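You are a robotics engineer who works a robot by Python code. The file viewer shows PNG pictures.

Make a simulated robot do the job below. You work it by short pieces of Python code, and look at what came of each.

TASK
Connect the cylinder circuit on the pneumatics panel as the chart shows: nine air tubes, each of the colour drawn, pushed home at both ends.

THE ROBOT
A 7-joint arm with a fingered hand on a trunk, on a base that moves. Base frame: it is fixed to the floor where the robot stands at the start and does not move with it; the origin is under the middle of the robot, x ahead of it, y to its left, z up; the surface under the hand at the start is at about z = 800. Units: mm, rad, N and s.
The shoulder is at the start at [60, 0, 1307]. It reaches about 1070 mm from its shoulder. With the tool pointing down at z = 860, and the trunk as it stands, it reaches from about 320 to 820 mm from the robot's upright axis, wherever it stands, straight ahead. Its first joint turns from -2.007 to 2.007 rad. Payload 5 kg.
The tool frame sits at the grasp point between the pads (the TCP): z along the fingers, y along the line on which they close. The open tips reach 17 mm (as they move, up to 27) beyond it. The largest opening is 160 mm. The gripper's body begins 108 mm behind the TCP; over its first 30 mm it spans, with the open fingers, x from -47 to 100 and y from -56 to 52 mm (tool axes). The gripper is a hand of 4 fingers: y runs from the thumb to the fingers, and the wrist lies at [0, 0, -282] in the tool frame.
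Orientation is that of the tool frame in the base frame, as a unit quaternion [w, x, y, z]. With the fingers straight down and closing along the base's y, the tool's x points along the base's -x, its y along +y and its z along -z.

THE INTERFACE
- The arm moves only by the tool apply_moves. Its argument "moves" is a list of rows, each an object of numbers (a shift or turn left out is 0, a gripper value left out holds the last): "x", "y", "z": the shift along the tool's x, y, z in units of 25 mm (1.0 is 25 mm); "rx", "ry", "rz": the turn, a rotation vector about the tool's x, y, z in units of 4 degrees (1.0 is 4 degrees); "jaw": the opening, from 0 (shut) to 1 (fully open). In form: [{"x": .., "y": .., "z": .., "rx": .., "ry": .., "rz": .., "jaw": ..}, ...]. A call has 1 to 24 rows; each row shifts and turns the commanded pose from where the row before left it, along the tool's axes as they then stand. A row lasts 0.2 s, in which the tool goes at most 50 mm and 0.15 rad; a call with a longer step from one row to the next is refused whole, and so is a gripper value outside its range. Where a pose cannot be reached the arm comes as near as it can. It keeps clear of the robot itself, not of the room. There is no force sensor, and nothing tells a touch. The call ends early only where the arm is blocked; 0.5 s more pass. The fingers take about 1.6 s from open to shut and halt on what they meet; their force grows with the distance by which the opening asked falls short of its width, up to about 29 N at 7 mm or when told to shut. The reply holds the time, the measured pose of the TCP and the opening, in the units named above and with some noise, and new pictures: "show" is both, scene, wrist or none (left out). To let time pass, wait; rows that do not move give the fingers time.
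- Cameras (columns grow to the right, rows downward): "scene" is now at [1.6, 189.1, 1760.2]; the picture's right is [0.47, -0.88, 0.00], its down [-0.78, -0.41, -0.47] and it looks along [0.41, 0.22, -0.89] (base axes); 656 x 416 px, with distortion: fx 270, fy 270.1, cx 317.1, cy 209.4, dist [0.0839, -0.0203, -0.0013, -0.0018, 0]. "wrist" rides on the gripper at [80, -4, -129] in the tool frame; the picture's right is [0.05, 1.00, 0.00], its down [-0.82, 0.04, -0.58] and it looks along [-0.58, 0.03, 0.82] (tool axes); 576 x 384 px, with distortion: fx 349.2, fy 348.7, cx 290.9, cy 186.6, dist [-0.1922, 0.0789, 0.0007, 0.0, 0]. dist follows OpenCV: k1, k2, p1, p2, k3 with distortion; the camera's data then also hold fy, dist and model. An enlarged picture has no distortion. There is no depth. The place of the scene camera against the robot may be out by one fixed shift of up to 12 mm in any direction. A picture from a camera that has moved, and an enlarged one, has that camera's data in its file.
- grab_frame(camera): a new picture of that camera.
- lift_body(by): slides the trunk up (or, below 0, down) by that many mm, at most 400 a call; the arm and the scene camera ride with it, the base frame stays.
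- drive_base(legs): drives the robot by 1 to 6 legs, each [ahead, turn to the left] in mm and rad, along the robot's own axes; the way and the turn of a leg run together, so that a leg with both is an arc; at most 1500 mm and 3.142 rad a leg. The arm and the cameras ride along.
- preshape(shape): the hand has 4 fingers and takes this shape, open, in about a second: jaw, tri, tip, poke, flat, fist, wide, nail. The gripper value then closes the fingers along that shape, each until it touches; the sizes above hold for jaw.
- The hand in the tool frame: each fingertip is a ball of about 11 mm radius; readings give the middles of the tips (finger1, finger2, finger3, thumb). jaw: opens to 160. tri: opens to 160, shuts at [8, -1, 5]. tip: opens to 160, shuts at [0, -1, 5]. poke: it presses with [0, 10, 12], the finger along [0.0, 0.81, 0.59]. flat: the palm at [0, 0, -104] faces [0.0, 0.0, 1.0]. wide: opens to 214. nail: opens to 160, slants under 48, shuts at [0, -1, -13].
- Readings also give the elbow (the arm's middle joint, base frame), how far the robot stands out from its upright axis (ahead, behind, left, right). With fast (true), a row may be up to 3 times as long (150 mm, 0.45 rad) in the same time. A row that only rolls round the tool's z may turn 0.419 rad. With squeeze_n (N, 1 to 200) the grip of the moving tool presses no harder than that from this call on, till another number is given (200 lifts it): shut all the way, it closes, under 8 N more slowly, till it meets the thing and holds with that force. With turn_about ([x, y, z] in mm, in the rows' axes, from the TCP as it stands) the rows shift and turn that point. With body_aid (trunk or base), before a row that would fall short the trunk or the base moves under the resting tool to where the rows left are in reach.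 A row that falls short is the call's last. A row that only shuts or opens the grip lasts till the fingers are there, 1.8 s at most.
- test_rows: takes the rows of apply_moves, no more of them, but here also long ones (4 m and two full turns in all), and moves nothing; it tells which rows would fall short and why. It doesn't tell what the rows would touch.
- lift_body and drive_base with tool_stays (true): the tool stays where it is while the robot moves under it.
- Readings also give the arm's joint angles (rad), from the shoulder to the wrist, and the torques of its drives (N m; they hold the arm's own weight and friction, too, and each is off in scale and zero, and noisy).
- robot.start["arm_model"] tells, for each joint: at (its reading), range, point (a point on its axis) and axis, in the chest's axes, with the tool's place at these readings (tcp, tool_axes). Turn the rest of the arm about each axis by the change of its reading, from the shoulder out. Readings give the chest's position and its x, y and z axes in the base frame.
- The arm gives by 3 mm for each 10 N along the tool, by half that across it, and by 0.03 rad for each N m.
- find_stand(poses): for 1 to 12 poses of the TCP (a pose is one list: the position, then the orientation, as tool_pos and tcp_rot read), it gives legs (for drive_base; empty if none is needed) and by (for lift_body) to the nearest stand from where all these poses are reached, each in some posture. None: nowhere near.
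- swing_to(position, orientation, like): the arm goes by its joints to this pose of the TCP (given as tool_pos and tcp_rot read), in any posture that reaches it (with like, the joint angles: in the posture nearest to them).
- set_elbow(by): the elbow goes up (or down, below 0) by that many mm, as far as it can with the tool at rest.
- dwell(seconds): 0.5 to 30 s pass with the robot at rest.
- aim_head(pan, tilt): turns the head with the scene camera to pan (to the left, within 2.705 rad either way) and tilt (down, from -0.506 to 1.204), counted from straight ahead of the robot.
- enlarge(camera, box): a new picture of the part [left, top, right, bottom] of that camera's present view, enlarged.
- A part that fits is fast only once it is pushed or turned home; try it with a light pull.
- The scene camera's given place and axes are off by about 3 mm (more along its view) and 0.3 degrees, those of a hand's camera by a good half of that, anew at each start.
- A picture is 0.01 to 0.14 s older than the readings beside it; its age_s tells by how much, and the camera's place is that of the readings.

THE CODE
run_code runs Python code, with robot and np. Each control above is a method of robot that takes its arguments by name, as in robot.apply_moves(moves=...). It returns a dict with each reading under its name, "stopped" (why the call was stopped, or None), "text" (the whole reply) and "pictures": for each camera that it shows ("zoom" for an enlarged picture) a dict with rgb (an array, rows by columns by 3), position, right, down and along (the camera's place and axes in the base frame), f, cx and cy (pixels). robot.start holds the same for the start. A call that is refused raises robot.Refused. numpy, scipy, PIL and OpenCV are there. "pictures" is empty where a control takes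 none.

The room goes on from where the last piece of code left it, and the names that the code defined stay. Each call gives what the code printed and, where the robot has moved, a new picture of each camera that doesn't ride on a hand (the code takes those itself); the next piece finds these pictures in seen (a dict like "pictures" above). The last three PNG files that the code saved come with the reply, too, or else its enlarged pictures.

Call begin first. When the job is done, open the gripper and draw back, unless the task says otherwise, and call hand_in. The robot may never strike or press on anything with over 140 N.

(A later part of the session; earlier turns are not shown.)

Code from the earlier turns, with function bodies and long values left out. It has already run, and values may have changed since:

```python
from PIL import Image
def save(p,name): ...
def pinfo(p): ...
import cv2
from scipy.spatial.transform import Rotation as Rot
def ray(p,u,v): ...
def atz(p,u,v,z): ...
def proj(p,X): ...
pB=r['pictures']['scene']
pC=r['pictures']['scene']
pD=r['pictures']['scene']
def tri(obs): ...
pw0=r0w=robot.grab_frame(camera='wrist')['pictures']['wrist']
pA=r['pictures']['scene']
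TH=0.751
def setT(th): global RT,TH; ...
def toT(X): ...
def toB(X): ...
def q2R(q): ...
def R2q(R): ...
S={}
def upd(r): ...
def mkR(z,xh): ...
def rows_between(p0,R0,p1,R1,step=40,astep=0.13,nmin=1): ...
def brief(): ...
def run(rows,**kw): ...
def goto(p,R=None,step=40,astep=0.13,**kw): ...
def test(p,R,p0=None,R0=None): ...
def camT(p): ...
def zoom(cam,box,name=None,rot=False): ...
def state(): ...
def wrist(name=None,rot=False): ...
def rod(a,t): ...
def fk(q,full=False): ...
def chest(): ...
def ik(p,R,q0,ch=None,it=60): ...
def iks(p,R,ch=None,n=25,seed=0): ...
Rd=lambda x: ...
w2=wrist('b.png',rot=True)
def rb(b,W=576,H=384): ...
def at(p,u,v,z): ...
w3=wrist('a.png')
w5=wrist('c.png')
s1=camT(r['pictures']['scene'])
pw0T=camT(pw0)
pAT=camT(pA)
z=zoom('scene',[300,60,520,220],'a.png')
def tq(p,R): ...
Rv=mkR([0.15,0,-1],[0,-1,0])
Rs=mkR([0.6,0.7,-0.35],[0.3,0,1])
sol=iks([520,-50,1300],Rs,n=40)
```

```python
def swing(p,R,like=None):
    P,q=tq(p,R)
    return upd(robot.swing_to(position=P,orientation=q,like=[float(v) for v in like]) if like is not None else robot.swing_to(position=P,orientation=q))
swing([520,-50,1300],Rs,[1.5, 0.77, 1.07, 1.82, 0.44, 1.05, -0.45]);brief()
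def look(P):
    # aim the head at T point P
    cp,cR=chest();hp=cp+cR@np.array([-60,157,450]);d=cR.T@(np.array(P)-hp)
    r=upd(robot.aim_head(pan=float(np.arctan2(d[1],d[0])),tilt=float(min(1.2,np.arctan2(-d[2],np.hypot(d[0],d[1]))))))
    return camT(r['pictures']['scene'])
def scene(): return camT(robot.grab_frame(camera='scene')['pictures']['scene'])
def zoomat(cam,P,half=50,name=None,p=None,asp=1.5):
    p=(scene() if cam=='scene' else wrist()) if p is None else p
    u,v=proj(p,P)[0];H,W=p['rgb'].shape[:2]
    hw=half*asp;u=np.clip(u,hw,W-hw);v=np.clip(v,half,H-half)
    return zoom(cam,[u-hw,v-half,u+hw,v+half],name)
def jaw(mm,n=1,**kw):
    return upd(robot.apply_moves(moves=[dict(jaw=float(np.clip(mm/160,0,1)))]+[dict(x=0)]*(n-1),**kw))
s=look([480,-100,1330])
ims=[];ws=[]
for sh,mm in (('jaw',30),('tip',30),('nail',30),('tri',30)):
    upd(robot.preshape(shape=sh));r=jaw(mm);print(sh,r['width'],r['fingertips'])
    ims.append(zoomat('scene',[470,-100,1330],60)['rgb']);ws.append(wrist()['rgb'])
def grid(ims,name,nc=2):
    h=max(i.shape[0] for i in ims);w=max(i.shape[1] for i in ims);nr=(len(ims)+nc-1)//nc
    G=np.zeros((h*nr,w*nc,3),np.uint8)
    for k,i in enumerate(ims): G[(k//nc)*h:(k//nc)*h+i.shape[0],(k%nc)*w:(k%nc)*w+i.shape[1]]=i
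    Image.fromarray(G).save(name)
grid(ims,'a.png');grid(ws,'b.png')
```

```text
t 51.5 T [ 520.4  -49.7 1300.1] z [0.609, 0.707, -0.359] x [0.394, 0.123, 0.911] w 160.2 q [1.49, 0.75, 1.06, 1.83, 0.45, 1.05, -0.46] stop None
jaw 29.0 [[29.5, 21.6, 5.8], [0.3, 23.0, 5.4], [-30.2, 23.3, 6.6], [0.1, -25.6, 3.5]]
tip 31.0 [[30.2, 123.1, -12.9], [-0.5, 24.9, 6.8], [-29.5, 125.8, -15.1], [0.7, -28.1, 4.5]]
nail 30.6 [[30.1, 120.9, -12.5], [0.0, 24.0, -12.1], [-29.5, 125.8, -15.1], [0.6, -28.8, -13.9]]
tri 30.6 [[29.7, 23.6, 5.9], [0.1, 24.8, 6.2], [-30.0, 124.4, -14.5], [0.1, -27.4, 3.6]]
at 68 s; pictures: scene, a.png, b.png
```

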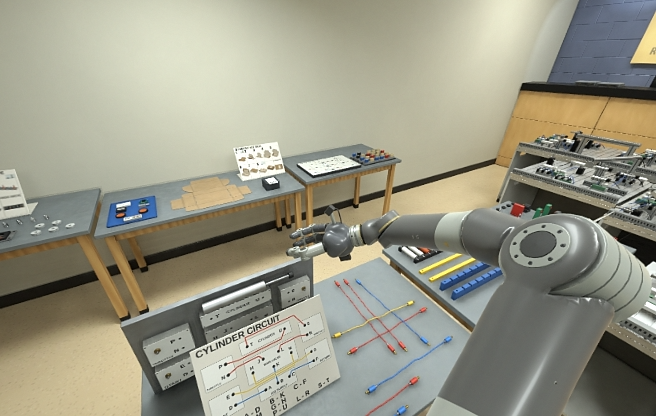

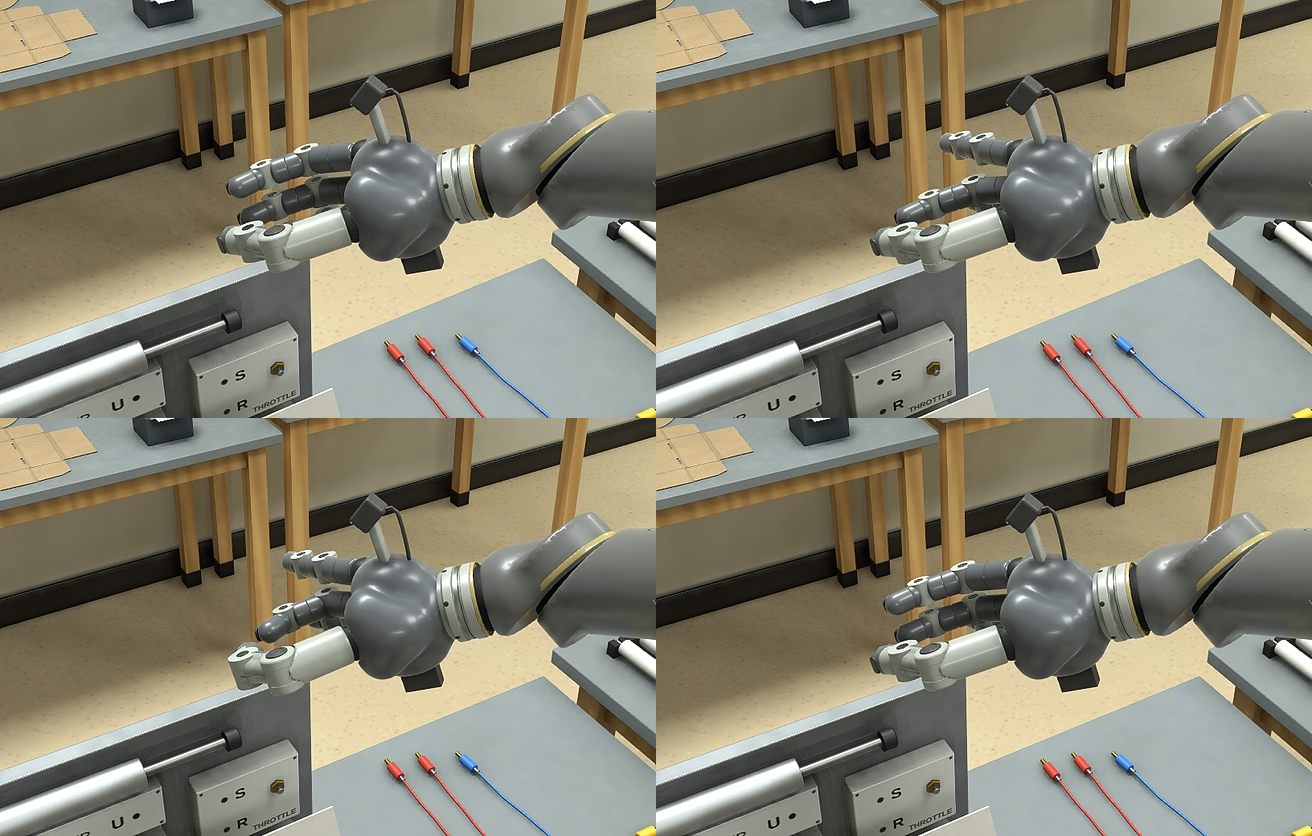

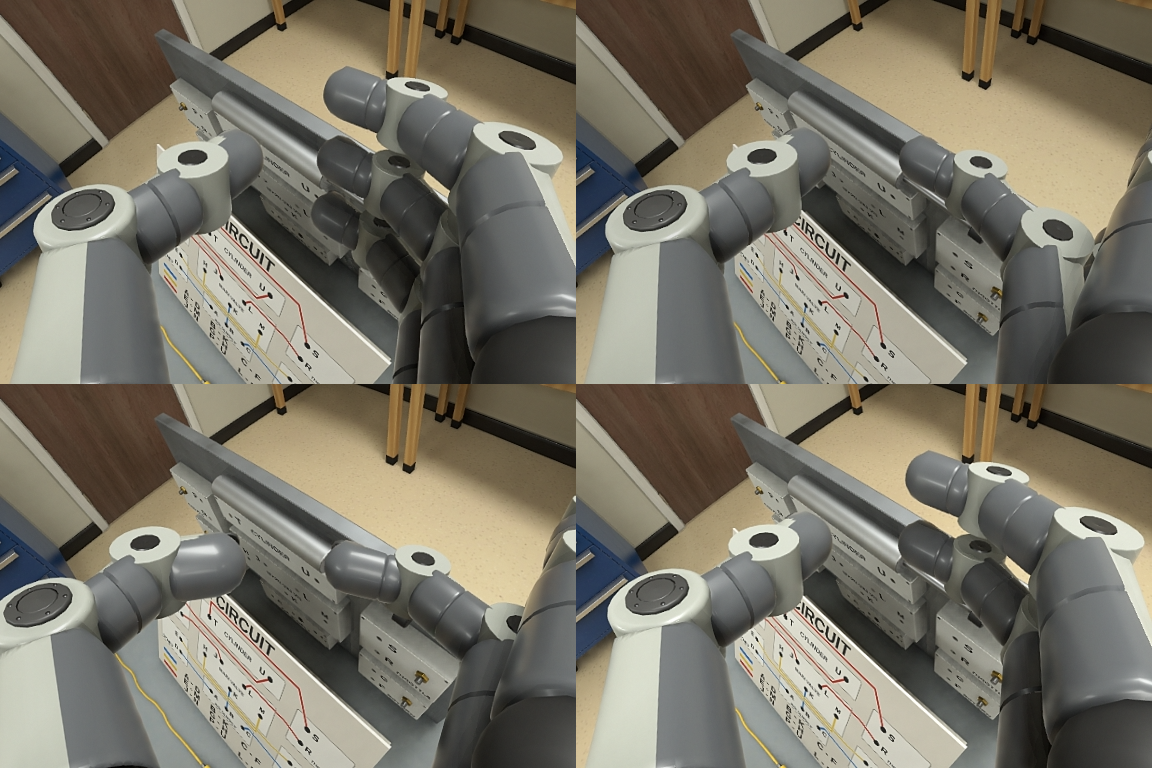

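```python
upd(robot.preshape(shape='jaw'))
def Ra(a,yaw=0,roll=0):
    # plug axis horizontal with heading yaw (deg), tool z a deg below it, camera on top; roll>0 lifts the finger side
    a=np.radians(a);R=mkR([np.cos(a),0,-np.sin(a)],[np.sin(a),0,np.cos(a)])
    return Rot.from_euler('z',yaw,degrees=True).as_matrix()@Rot.from_euler('x',-roll,degrees=True).as_matrix()@R
goto([520,-40,1230],Ra(20,15));brief();v1=wrist('a.png')
goto([530,190,1230],Ra(20,0));brief();v2=wrist('b.png')
goto([590,80,1250],Ra(45,0));brief();v3=wrist('c.png')
```

```text
t 71.6 T [ 520.2  -39.3 1229.9] z [0.91, 0.244, -0.336] x [0.326, 0.084, 0.942] w 159.9 q [1.76, 1.52, 1.63, 2.34, 1.1, -0.52, -0.7] stop None
t 73.3 T [ 529.3  188.8 1230. ] z [0.94, 0.001, -0.341] x [0.341, -0.004, 0.94] w 159.9 q [0.97, 1.67, 1.66, 2.48, 0.96, -1.87, 0.45] stop None
t 74.5 T [ 593.    79.4 1248.8] z [0.706, -0.002, -0.708] x [0.708, 0.006, 0.706] w 159.9 q [1.08, 1.54, 1.88, 2.09, 1.6, -1.67, -0.08] stop None
at 74 s; pictures: scene, a.png, b.png, c.png
```

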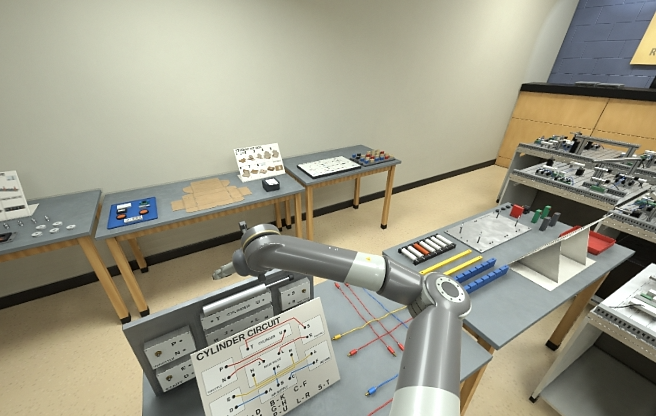

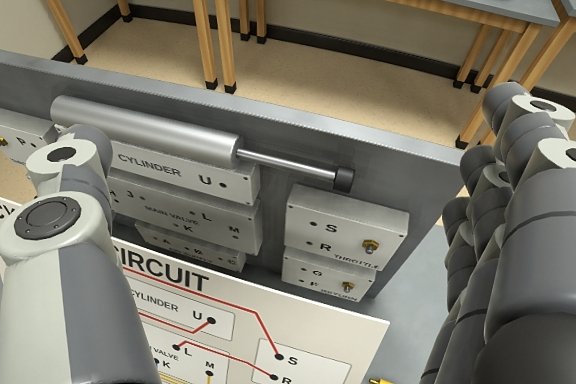

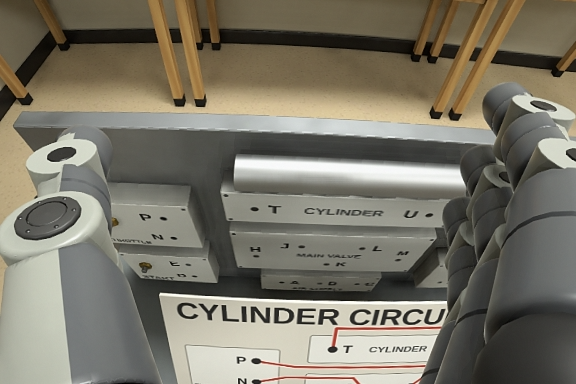

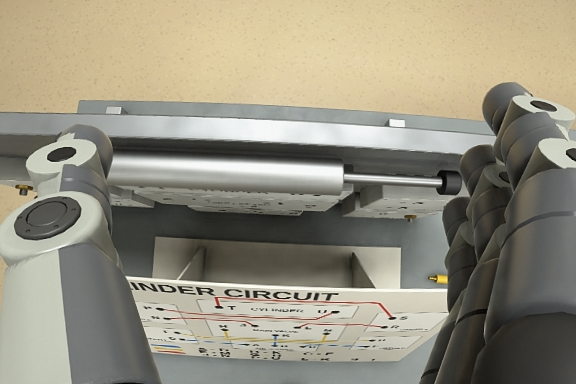

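```python
print('U',tri([(v1,222,185),(v2,429,215)]))
print('L',tri([(v1,192,213),(v2,363,249)]))
print('K',tri([(v1,176,226),(v2,326,264)]))
print('chartTR',tri([(v1,389,321),(w2,575-380,383-117)]))
print('chartTL',tri([(v2,160,293),(w2,575-341,383-78),(pAT,305.5,214)]))
print('cyl end',tri([(v1,236,148),(v3,344,175)]))
print('chart top centre',atz(v3,280,287,1064))
print(toT(S['r']['elbow']))
```

```text
U (array([ 603.4,   46.6, 1067.9]), [1.1, 1.1])
L (array([602.9,  95.8, 988.6]), [0.8, 0.8])
K (array([604.5, 131.7, 934.7]), [1.8, 1.8])
chartTR (array([ 519.2, -133.5, 1064.9]), [1.2, 1.2])
chartTL (array([ 521.3,  290.4, 1064.7]), [1.7, 1.1, 2.4])
cyl end (array([ 615.4,   30.8, 1115.8]), [1.9, 1.9])
chart top centre [ 517.9   77.6 1064. ]
[ 162.4 -222.2 1340.2]
at 74 s; pictures: none, as the robot has not moved
```

```python
pDT=camT(pD);pCT=camT(pC);pBT=camT(pB)
for n,(u,v) in dict(leg1=(187,241),leg2=(267,233),leg3=(465,229),cart=(512,277),cart2=(572,384)).items(): print(n,atz(pDT,u,v,0))
print('blk corner',tri([(pDT,80,160),(pBT,531,143)]), atz(pDT,250,151,900))
print('leg',atz(pBT,459,246,0),'cab',atz(pBT,488,167,0))
print('mps cart',atz(s1,480,268,0),atz(s1,432,238,0),'tablelegs',atz(s1,364,292,0),atz(s1,378,279,0))
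print('leg L',atz(pAT,289,383,0))
def Rc(t,side): 
    t=np.radians(t);return mkR([-np.sin(t),0,-np.cos(t)],[0,side,0])
for side in (1,-1):
    print(side)
    for q,el,m in sorted(iks([510,78.5,1048],Rc(18,side),n=30),key=lambda t:-t[2])[:6]: print('  ',np.round(q,2).tolist(),el,round(m,2))
```

```text
leg1 [-975.4 -660.4    0. ]
leg2 [-976.7 -101.5    0. ]
leg3 [-856.2 1339.8    0. ]
cart [-485.4 1489.4    0. ]
cart2 [  87.9 1501.5   -0. ]
blk corner (array([-905.2, -710.3,  913.9]), [11.0, 11.0]) [-900.2  -35.6  900. ]
leg [-1004.   -664.6     0. ] cab [-1496.6 -1353.4     0. ]
mps cart [ -275.1 -1335.4     0. ] [   94.7 -1344.      0. ] tablelegs [ 211.7 -610.4    0. ] [ 197.7 -756.7    0. ]
leg L [210.8 408.4   0. ]
1
   [0.27, 0.9, 0.39, 1.41, -0.73, 1.44, -0.24] [ 268.8   23.5 1528.8] 1.16
   [-0.14, 0.88, -0.24, 1.41, -0.22, 1.41, -0.56] [ 272.6  131.4 1535.1] 1.16
   [-0.2, 0.89, -0.34, 1.41, -0.15, 1.43, -0.62] [ 273.2  147.7 1531.3] 1.16
   [0.09, 0.87, 0.11, 1.41, -0.5, 1.41, -0.37] [ 270.5   71.1 1538.2] 1.16
   [0.36, 0.94, 0.53, 1.41, -0.86, 1.48, -0.18] [ 267.9   -0.2 1519.8] 1.16
   [0.37, 0.94, 0.56, 1.41, -0.88, 1.48, -0.17] [ 267.8   -4.7 1517.7] 1.16
-1
   [-0.62, 1.25, -1.17, 1.41, -1.6, -1.81, -0.06] [ 277.6  283.6 1425.3] 1.05
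   [-0.59, 1.18, -1.07, 1.41, 0.35, 1.74, 2.02] [ 277.2  270.3 1446.2] 0.98
   [-0.45, 1.02, -0.76, 1.41, -2.08, -1.55, 0.02] [ 275.6  220.3 1496.6] 0.78
   [-0.44, 1.02, -0.75, 1.41, 0.15, 1.55, 2.26] [ 275.5  219.  1497.5] 0.74
   [-0.36, 0.96, -0.6, 1.41, 0.04, 1.49, 2.36] [ 274.7  192.1 1514. ] 0.64
   [-0.36, 0.96, -0.6, 1.41, -2.24, -1.49, 0.08] [ 274.7  192.8 1513.7] 0.62
at 74 s; pictures: none, as the robot has not moved
```

```python
def cam_tool(p):
    q=dict(p);q['position']=S['R'].T@(np.array(p['position'])-S['p'])
    for k in('right','down','along'): q[k]=S['R'].T@np.array(p[k])
    return q
state();wt=cam_tool(wrist());print(wt['position'],np.round(wt['along'],3).tolist())
def atplane(p,u,v,n,c):
    o,d=ray(p,u,v);n=np.array(n,float);return o+d*(c-o@n)/(d@n)
for n,(u,v) in dict(f2k=(477,228),f2kout=(515,232),f2d=(403,162),f2dout=(430,165),thk=(83,208),thkout=(35,225),thd=(192,156),thdout=(157,160)).items(): print(n,atplane(wt,u,v,[1,0,0],11))
jaw(40)
goto([520,78.5,1260],mkR([0,0,-1],[1,0,0]));brief()
goto([520,78.5,1200],Rc(5,1));brief();print(toT(S['r']['elbow']))
goto([518,78.5,1120],Rc(14,1));brief();print(S['r']['fingertips'])
wrist('a.png');s=look([520,80,1100]);zoomat('scene',[520,80,1130],60,'b.png')
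```

```text
[  78.1   -2.5 -130.4] [-0.575, 0.028, 0.818]
f2k [ 11.   59.3 -53.2]
f2kout [ 11.   72.2 -54.8]
f2d [ 11.   45.  -14.8]
f2dout [ 11.   55.9 -16. ]
thk [ 11.  -64.1 -51. ]
thkout [ 11.  -75.3 -60. ]
thd [ 11.  -36.7 -17.3]
thdout [ 11.  -49.3 -21.1]
t 79.8 T [ 517.3   80.2 1261.3] z [0.0, 0.0, -1.0] x [1.0, -0.004, 0.0] w 40.4 q [0.88, 1.14, 1.7, 1.55, 2.72, -2.1, -0.14] stop None
t 82.8 T [ 519.    78.6 1199.8] z [-0.084, 0.003, -0.996] x [0.0, 1.0, 0.003] w 40.4 q [0.81, 1.4, 1.79, 1.53, 2.68, -2.36, -1.51] stop None
[ 237.7 -150.  1384.4]
t 83.7 T [ 517.1   78.1 1120.2] z [-0.249, -0.0, -0.969] x [-0.001, 1.0, 0.0] w 40.4 q [0.74, 1.48, 1.66, 1.42, 2.71, -2.39, -1.54] stop None
[[29.8, 30.2, 6.2], [0.3, 29.2, 6.1], [-29.7, 30.7, 6.1], [0.0, -33.0, 4.4]]
at 85 s; pictures: scene, a.png, b.png
```

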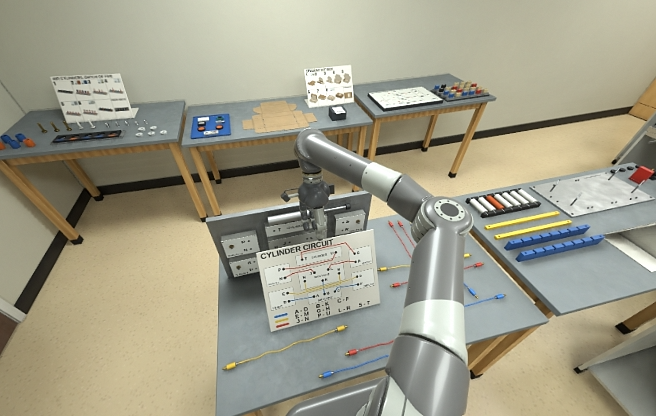

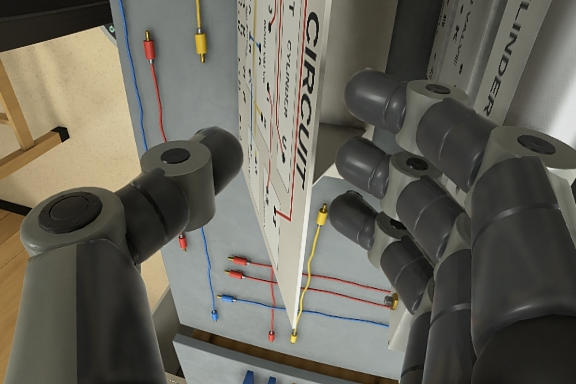

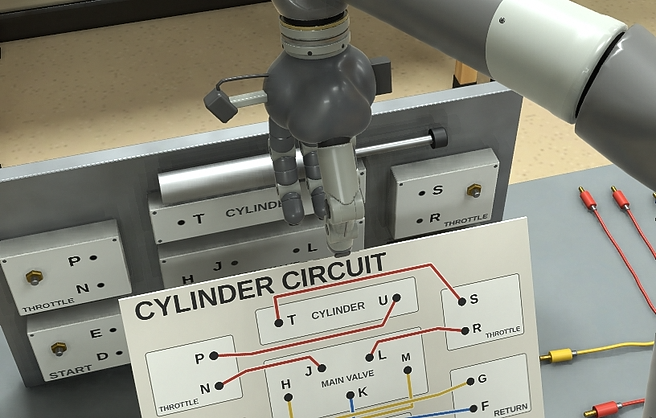

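```python
goto([509,78.5,1048],Rc(14,1),step=15);brief();print(S['r']['fingertips'],S['r']['joint torques'])
wa=wrist()
r=jaw(0,3,squeeze_n=6);brief();print(r['fingertips'],r['joint torques'])
wb=wrist();grid([wa['rgb'],wb['rgb']],'a.png');zoomat('scene',[480,80,980],80,'b.png')
```

```text
t 86.4 T [ 509.2   79.1 1048. ] z [-0.24, -0.001, -0.971] x [-0.002, 1.0, -0.0] w 40.4 q [0.77, 1.63, 1.66, 1.48, 2.52, -2.32, -1.56] stop None
[[29.8, 30.2, 6.2], [0.3, 29.2, 6.1], [-29.7, 30.7, 6.1], [0.0, -33.0, 4.4]] [0.27, -26.62, 14.79, 0.96, 0.34, 0.11, 0.13]
t 88.8 T [ 509.1   78.9 1047.7] z [-0.24, -0.001, -0.971] x [-0.002, 1.0, -0.0] w 2.3 q [0.77, 1.63, 1.66, 1.48, 2.52, -2.32, -1.56] stop None
[[29.0, 10.5, 6.0], [0.1, 8.8, 6.1], [-30.7, 8.9, 6.0], [0.5, -13.8, 2.8]] [-0.32, -27.18, 14.59, 0.96, 0.4, -0.01, 0.06]
at 89 s; pictures: scene, a.png, b.png
```

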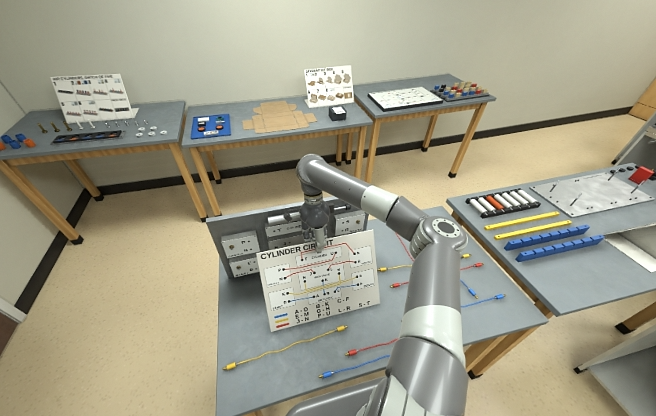

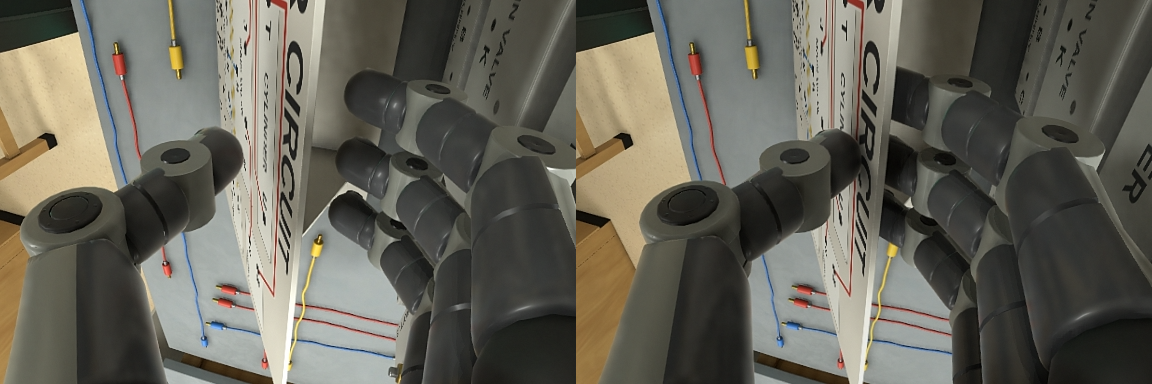

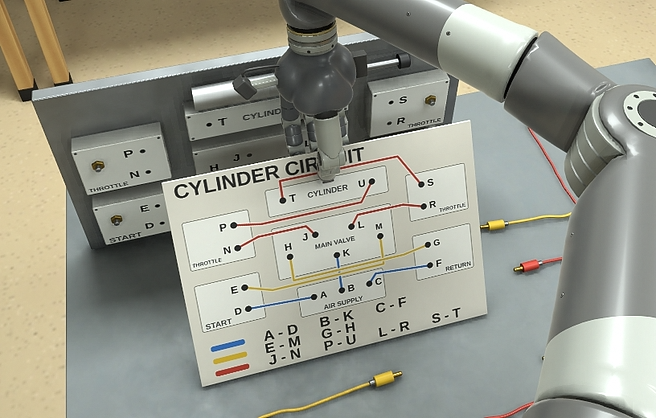

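```python
s0=scene();za=zoomat('scene',[430,80,930],80,p=s0);za2=zoomat('scene',[510,80,1050],25,p=s0)
wa=wrist()
goto(S['p']+[0,0,8],Rc(14,1),step=4);brief();print(S['r']['fingertips'],S['r']['joint torques'])
wb=wrist();zb=zoomat('scene',[430,80,930],80,p=s0);zb2=zoomat('scene',[510,80,1050],25,p=s0)
grid([wa['rgb'],wb['rgb']],'a.png');grid([za['rgb'],zb['rgb'],za2['rgb'],zb2['rgb']],'b.png')
```

```text
t 89.6 T [ 509.5   78.8 1056. ] z [-0.238, 0.0, -0.971] x [-0.001, 1.0, 0.001] w 2.3 q [0.76, 1.65, 1.67, 1.48, 2.52, -2.35, -1.54] stop None
[[29.0, 10.5, 6.0], [0.1, 8.8, 6.1], [-30.5, 7.9, 6.0], [0.5, -13.8, 2.8]] [-0.38, -27.62, 15.03, 0.89, 0.53, -0.02, 0.04]
at 90 s; pictures: scene, a.png, b.png
```

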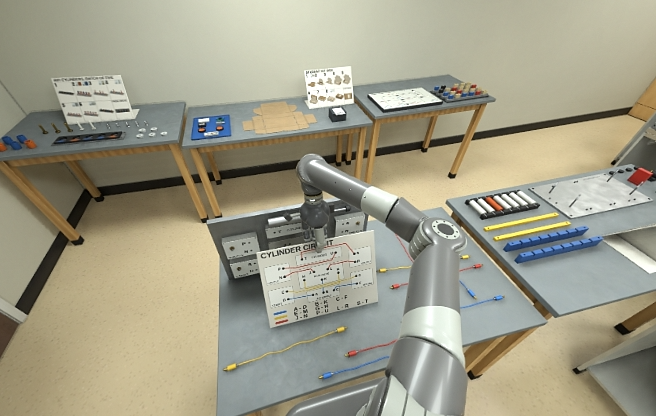

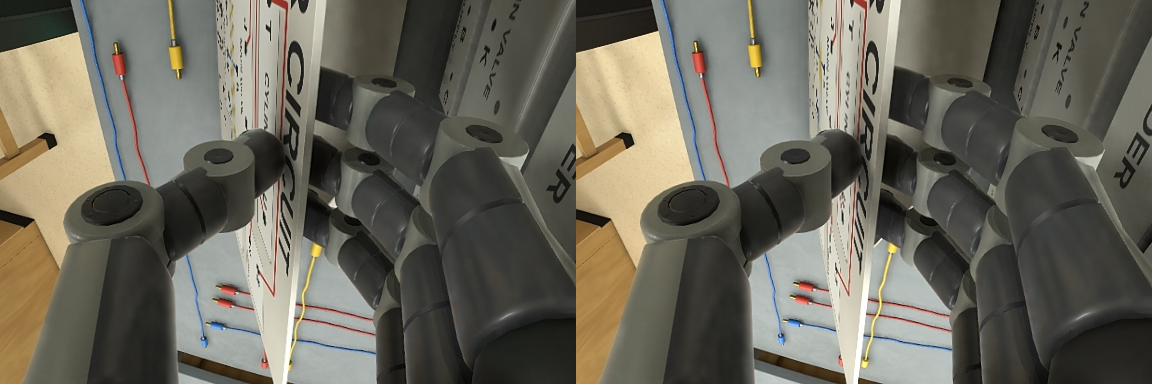

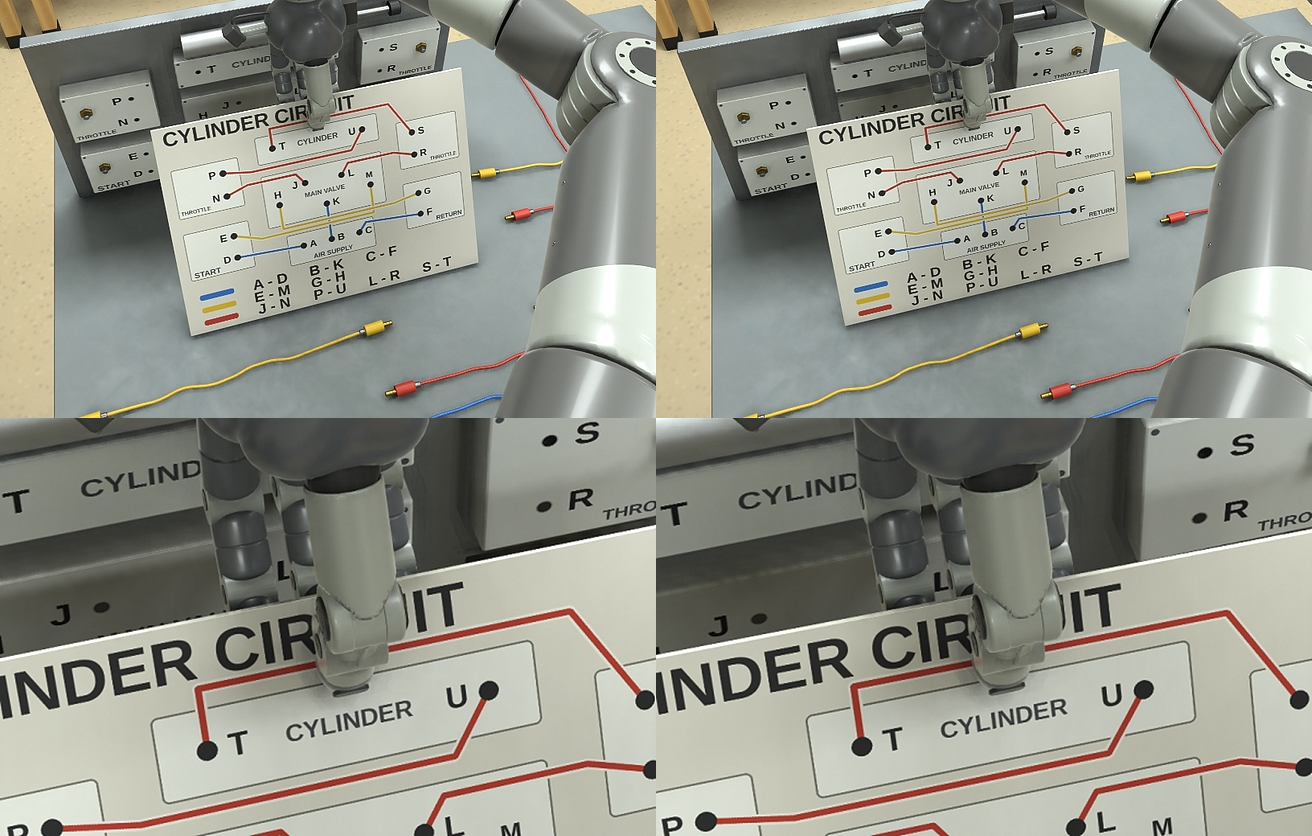

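```python
CH_GRIP=(np.array([509,78.9,1048.]),Rc(14,1))
r=jaw(0,3,squeeze_n=200);print(r['width'],r['fingertips'])
goto([490,78.5,1075],Rc(16,1),step=5);brief()
goto([440,78.5,1125],Rc(24,1),step=8);brief();print(S['r']['fingertips'],S['r']['joint torques'])
upd(robot.dwell(seconds=1))
wrist('a.png');zoomat('scene',[430,80,1000],100,'b.png')
```

```text
1.0 [[30.1, 8.9, 6.6], [0.1, 8.8, 6.1], [-30.5, 7.9, 6.0], [-0.2, -12.3, 2.8]]
t 92.2 T [ 491.3   77.5 1074.7] z [-0.277, 0.001, -0.961] x [0.004, 1.0, 0.0] w 1.0 q [0.79, 1.59, 1.64, 1.52, 2.62, -2.35, -1.52] stop None
t 94.5 T [ 445.3   79.6 1119.4] z [-0.389, 0.001, -0.921] x [0.003, 1.0, -0.001] w 0.3 q [0.82, 1.36, 1.5, 1.57, 2.86, -2.25, -1.58] stop None
[[30.1, 8.9, 6.6], [0.3, 8.3, 6.3], [-29.6, 7.4, 5.2], [-0.2, -12.3, 2.8]] [-0.55, -25.28, 15.06, -2.89, 0.85, -0.11, 0.03]
at 95 s; pictures: scene, a.png, b.png
```

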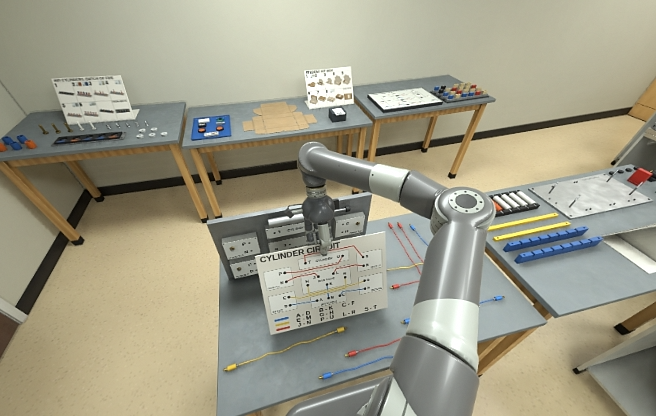

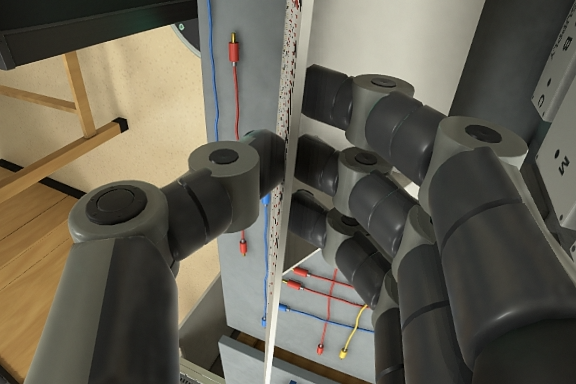

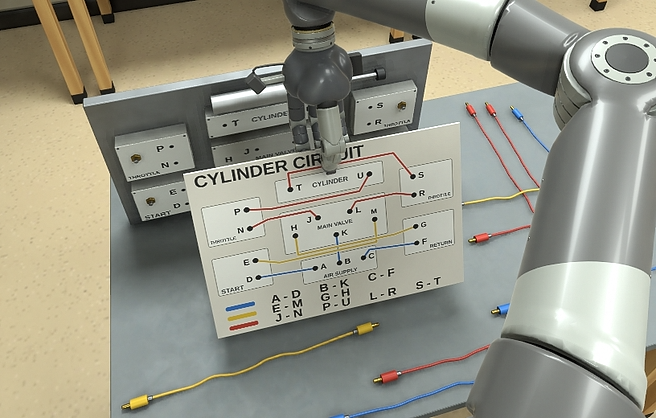

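```python
upd(robot.lift_body(by=50));brief();print(S['r']['trunk travel left (down, up)'],S['r']['robot x, y, heading'])
def selfmotion(p,R,q0,ch=None,n=14,ds=0.12,sg=1):
    q=np.array(q0,float);out=[];prev=None;cp,cR=chest() if ch is None else ch
    q,e=ik(p,R,q,(cp,cR))
    for i in range(n):
        pp,RR,ps,as_=fk(q,True);J=np.r_[np.cross(as_,pp-ps).T/400,as_.T];nv=np.linalg.svd(J)[2][-1]
        nv=nv*(np.sign(nv@prev) if prev is not None else sg*np.sign(nv[2]));prev=nv
        q,e=ik(p,R,q+ds*nv*2,(cp,cR));out.append((q.copy(),cR@fk(q,True)[2][3]+cp,e))
    return out
for sg in(1,-1):
    for q,el,e in selfmotion(S['p'],S['R'],S['r']['joint angles'],sg=sg,n=8): print(sg,np.round(q,2).tolist(),el,round(e,4))
```

```text
t 96.7 T [ 445.6   78.7 1169.2] z [-0.389, -0.0, -0.921] x [0.001, 1.0, -0.0] w 0.3 q [0.82, 1.35, 1.48, 1.57, 2.86, -2.24, -1.6] stop None
[-981.0, 9.0] [-151.1, -0.2, 0.737]
1 [0.82, 1.38, 1.52, 1.57, 2.83, -2.29, -1.55] [ 235.7 -153.4 1441.7] 0.0359
1 [0.82, 1.39, 1.53, 1.57, 2.83, -2.3, -1.54] [ 236.  -154.  1438.4] 0.0373
1 [0.82, 1.39, 1.53, 1.57, 2.83, -2.3, -1.54] [ 236.  -154.1 1437.8] 0.0376
1 [0.82, 1.39, 1.53, 1.57, 2.83, -2.31, -1.54] [ 236.  -154.1 1437.7] 0.0377
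1 [0.82, 1.39, 1.53, 1.57, 2.83, -2.31, -1.54] [ 236.  -154.1 1437.6] 0.0377
1 [0.82, 1.39, 1.53, 1.57, 2.83, -2.31, -1.54] [ 236.  -154.1 1437.6] 0.0377
1 [0.82, 1.39, 1.53, 1.57, 2.83, -2.31, -1.54] [ 236.  -154.1 1437.6] 0.0377
1 [0.82, 1.39, 1.53, 1.57, 2.83, -2.31, -1.54] [ 236.  -154.1 1437.6] 0.0377
-1 [0.81, 1.3, 1.43, 1.57, 2.83, -2.16, -1.67] [ 233.2 -146.5 1470.6] 0.0367
-1 [0.8, 1.28, 1.41, 1.57, 2.83, -2.14, -1.69] [ 232.7 -144.8 1475.8] 0.0392
-1 [0.8, 1.28, 1.41, 1.57, 2.83, -2.14, -1.7] [ 232.6 -144.4 1477.1] 0.0399
-1 [0.8, 1.28, 1.41, 1.57, 2.83, -2.14, -1.7] [ 232.6 -144.3 1477.4] 0.0401
-1 [0.8, 1.28, 1.41, 1.57, 2.83, -2.14, -1.7] [ 232.6 -144.3 1477.4] 0.0401
-1 [0.8, 1.28, 1.41, 1.57, 2.83, -2.14, -1.7] [ 232.6 -144.2 1477.5] 0.0401
-1 [0.8, 1.28, 1.41, 1.57, 2.83, -2.14, -1.7] [ 232.6 -144.2 1477.5] 0.0402
-1 [0.8, 1.28, 1.41, 1.57, 2.83, -2.14, -1.7] [ 232.6 -144.2 1477.5] 0.0402
at 97 s; pictures: scene
```

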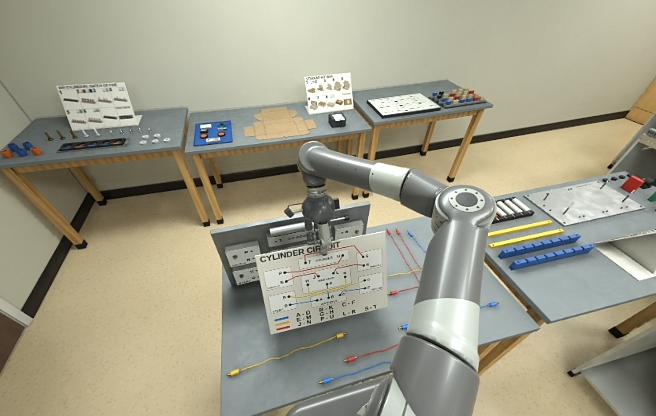

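```python
def base():
    x,y,h=S['r']['robot x, y, heading'];p=toT([x,y,0]);return np.array([p[0],p[1],h-TH])
def drive(legs,**kw):
    r=upd(robot.drive_base(legs=[[float(a),float(b)] for a,b in legs],**kw));b=base();print('base',b[:2],round(b[2],3),r['stopped']);return r
drive([[-150,0]]);drive([[0,1.571+0.014]]);brief()
s=look([S['p'][0],S['p'][1],1050]);save(s,'a.png')
s=look([-260,-1100,500]);save(s,'b.png')
```

```text
base [-259.7  106.9] -0.018 None
base [-259.5  106.8] 1.584 None
t 102.8 T [-250.5  660.1 1169.7] z [0.009, -0.389, -0.921] x [-1.0, -0.025, 0.0] w 0.1 q [0.82, 1.35, 1.48, 1.57, 2.86, -2.24, -1.6] stop None
at 107 s; pictures: scene, a.png, b.png
```

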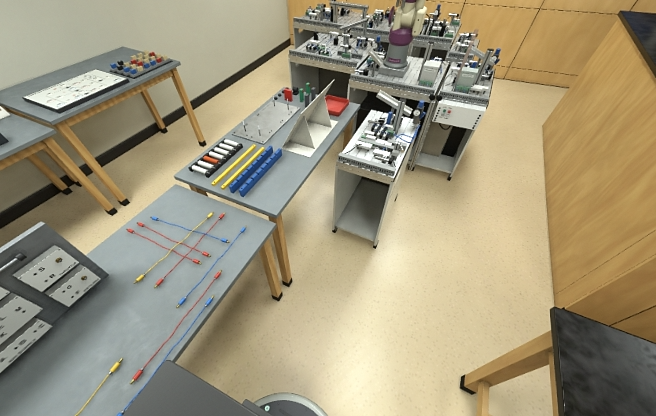

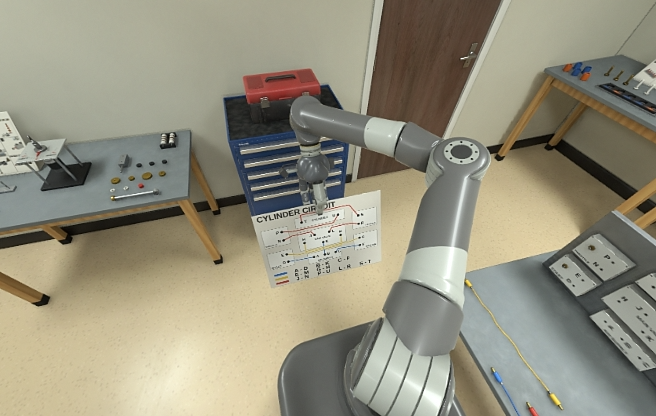

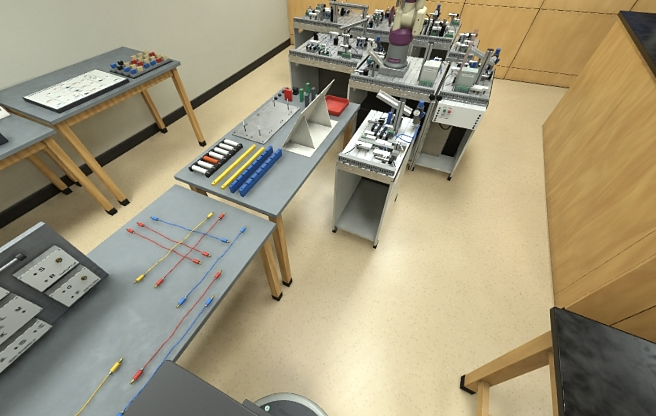

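```python
print(atz(s,376,248,0),atz(s,334,232,0))
wa=wrist()
drive([[-960,0]]);drive([[0,-1.584]]);brief()
wb=wrist();grid([wa['rgb'],wb['rgb']],'a.png')
s=look([300,-950,900]);zoomat('scene',[300,-950,950],110,'b.png')
```

```text
[ -278.8 -1319.3     0. ] [   87.4 -1316.9    -0. ]
base [-248.2 -847.4] 1.581 None
base [-245.9 -845.3] 0.002 None
t 115.8 T [ 308.5 -862.  1170.5] z [-0.388, -0.004, -0.922] x [-0.012, 1.0, 0.0] w 0.8 q [0.82, 1.35, 1.48, 1.57, 2.86, -2.24, -1.61] stop None
at 118 s; pictures: scene, a.png, b.png
```

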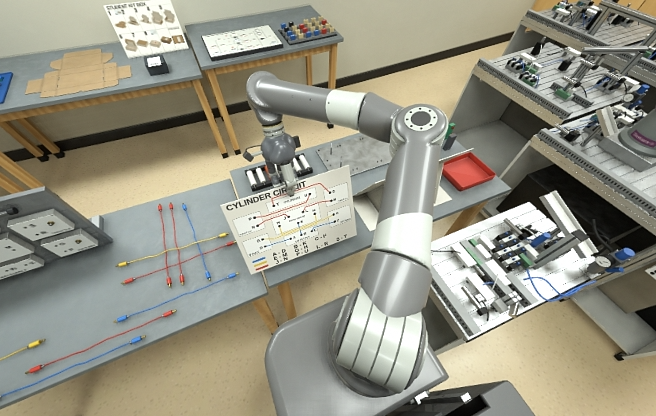

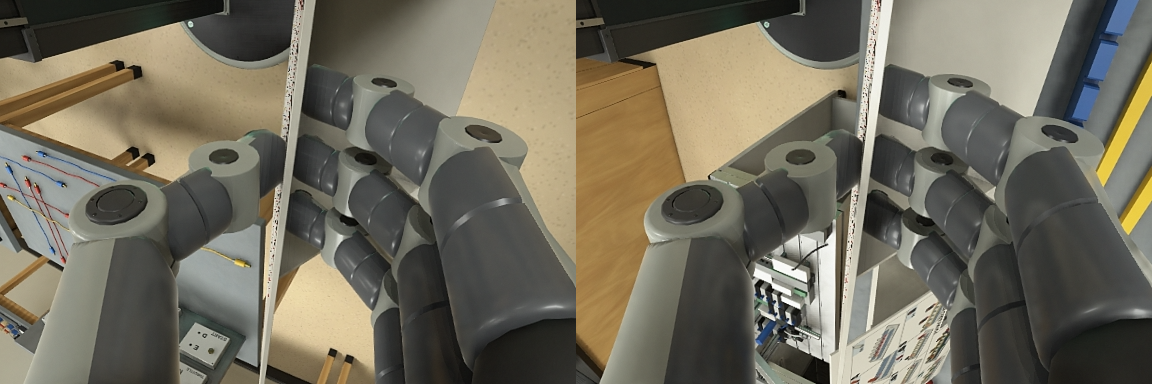

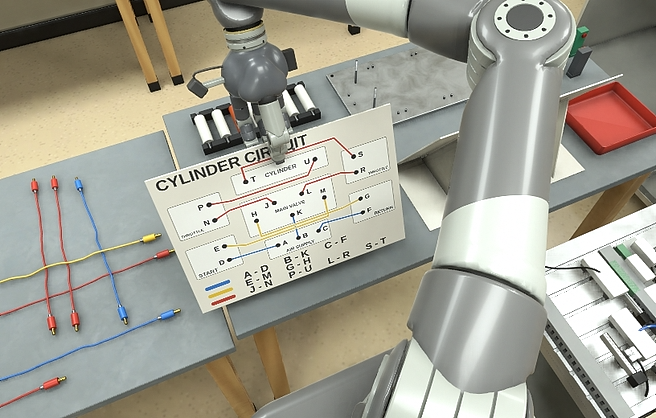

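```python
zc=zoomat('scene',[300,-950,950],110)
def pnp(p,obj,px):
    K=np.array([[p['f'],0,p['cx']],[0,p.get('fy',p['f']),p['cy']],[0,0,1.]])
    d=np.array(p['dist'],float) if p.get('dist') is not None else np.zeros(5)
    ok,rv,tv=cv2.solvePnP(np.array(obj,float),np.array(px,float),K,d,flags=cv2.SOLVEPNP_IPPE)
    Rc_=np.stack([p['right'],p['down'],p['along']],1);R=Rc_@cv2.Rodrigues(rv)[0];t=Rc_@tv[:,0]+p['position']
    return R,t
CHO=np.array([[0,0,0],[424,0,0],[0,305,0],[424,305,0.]])
R_,t_=pnp(zc,CHO,[(146,180),(391,104),(203,314),(405,238)]);print(CHO@R_.T+t_, np.degrees(np.arctan2(-R_[0,1],-R_[2,1])))
for n,(u,v) in dict(nFL=(238,331),nFL2=(224,312),front=(430,256),foot=(431,231),foot2=(397,165),tFR=(234,347)).items(): print(n,atz(zc,u,v,800))
print('bar',atz(wb,500,60,835),atz(wb,520,0,835))
```

```text
[[  323.3  -651.6  1182.5]
 [  312.4 -1075.3  1192. ]
 [  209.5  -655.    899.5]
 [  198.6 -1078.7   909. ]] 21.911292991185633
nFL [ 192.  -703.4  800. ]
nFL2 [ 242.8 -688.9  800. ]
front [  186.8 -1150.9   800. ]
foot [  242.8 -1185.7   800. ]
foot2 [  446.6 -1204.3   800. ]
tFR [ 163.4 -686.   800. ]
bar [ 431.9 -862.9  835. ] [ 430.5 -797.6  835. ]
at 118 s; pictures: 129_zoom.png
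```

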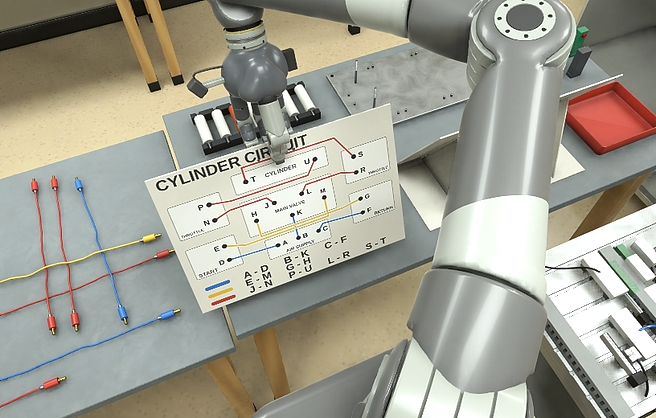

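```python
print('nFL',tri([(pw0T,192,90),(s1,408,206),(zc,238,331),(z,329,376)]))
print('nFL',tri([(pw0T,192,90),(zc,238,331),(z,329,376)]))
print('nBL',tri([(pw0T,388,275),(zc,164,118),(z,67,229)]))
print('foot',tri([(zc,431,231),(z,426,243)]))
print('barend',tri([(pw0T,265,187),(z,237,298)]),tri([(pw0T,143,280),(z,349,208)]))
zc2=zoom('scene',[220,230,320,310],'a.png')
```

```text
nFL (array([ 165.6, -699.8,  850.3]), [7.8, 3.6, 6.9, 4.6])
nFL (array([ 166.1, -699.5,  852.7]), [8.8, 6.2, 2.9])
nBL (array([ 802.6, -698.2,  835.6]), [9.7, 2.6, 7.4])
foot (array([  216.4, -1159.5,   858.8]), [0.6, 0.6])
barend (array([ 369. , -707.2,  901. ]), [7.1, 7.1]) (array([  384.7, -1132.2,   878. ]), [0.7, 0.7])
at 118 s; pictures: a.png
```

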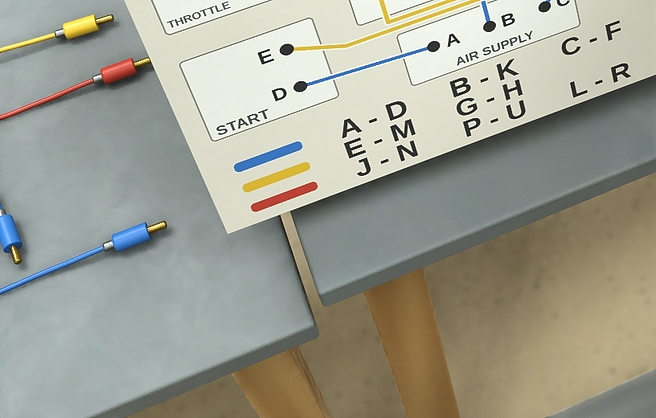

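```python
drive([[-60,0]]);brief()
goto([247,-905,1130],Rc(22,1),step=6);brief();print(S['r']['joint torques'])
s=scene();zc=zoomat('scene',[220,-900,980],90,'a.png');zoomat('scene',[160,-720,860],30,'b.png');wrist('c.png')
```

```text
base [-307.8 -845.5] 0.002 None
t 119.8 T [ 249.1 -862.3 1168.6] z [-0.392, -0.004, -0.92] x [-0.012, 1.0, 0.001] w 1.6 q [0.82, 1.35, 1.48, 1.57, 2.86, -2.24, -1.6] stop None
t 122.3 T [ 247.6 -906.2 1129.8] z [-0.369, -0.005, -0.93] x [-0.004, 1.0, -0.003] w 1.0 q [0.9, 1.42, 1.49, 1.59, 2.74, -2.23, -1.65] stop None
[-0.71, -25.45, 14.71, -1.85, 0.73, -0.1, 0.05]
at 122 s; pictures: scene, a.png, b.png, c.png
```

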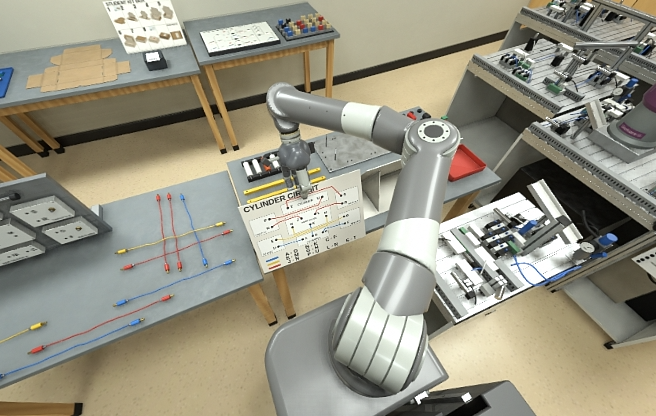

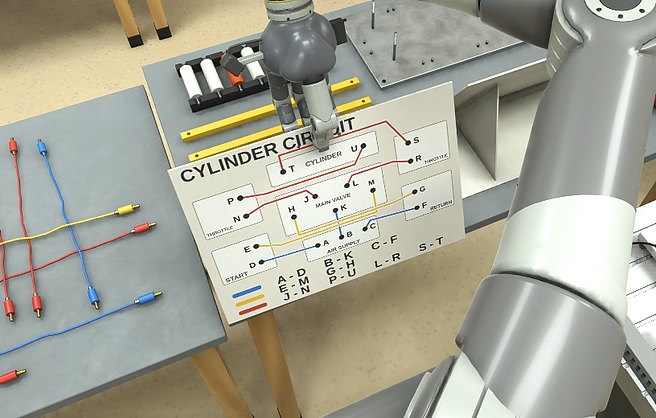

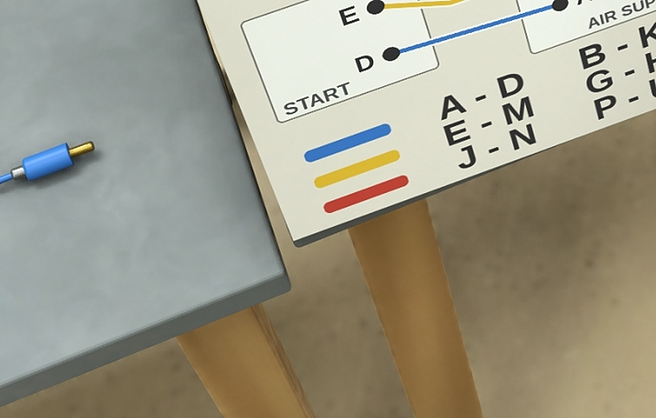

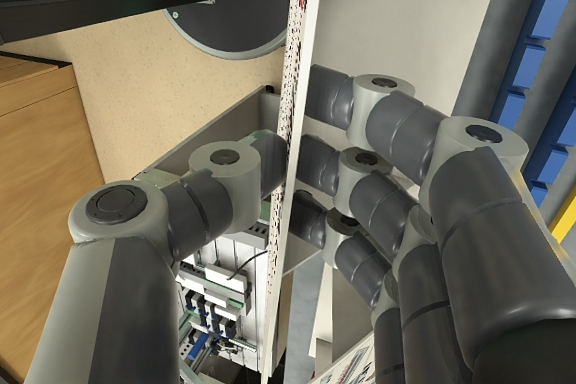

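```python
ims=[]
for P in ([256,-906,1119],[270,-906,1111],[283,-906,1104]):
    goto(P,Rc(22,1),step=4);upd(robot.dwell(seconds=0.6));brief();print(S['r']['joint torques'])
    zc=zoomat('scene',[220,-900,980],70);ims+=[zc['rgb'],wrist()['rgb']]
grid(ims,'a.png')
```

```text
t 124.1 T [ 254.9 -905.8 1119.9] z [-0.376, 0.004, -0.927] x [0.002, 1.0, 0.003] w 1.0 q [0.88, 1.44, 1.47, 1.55, 2.73, -2.22, -1.67] stop None
[0.11, -26.49, 14.93, -1.42, 0.72, -0.02, 0.03]
t 126.2 T [ 271.6 -904.9 1111.2] z [-0.375, -0.004, -0.927] x [0.001, 1.0, -0.005] w 0.9 q [0.84, 1.46, 1.46, 1.49, 2.71, -2.23, -1.69] stop None
[0.15, -27.21, 14.68, -1.25, 0.59, -0.15, 0.1]
t 127.8 T [ 281.6 -905.6 1104.3] z [-0.375, 0.006, -0.927] x [0.003, 1.0, 0.006] w 0.8 q [0.82, 1.48, 1.46, 1.44, 2.7, -2.23, -1.72] stop None
[0.27, -27.94, 14.65, -1.06, 0.54, -0.16, 0.07]
at 128 s; pictures: scene, a.png
```

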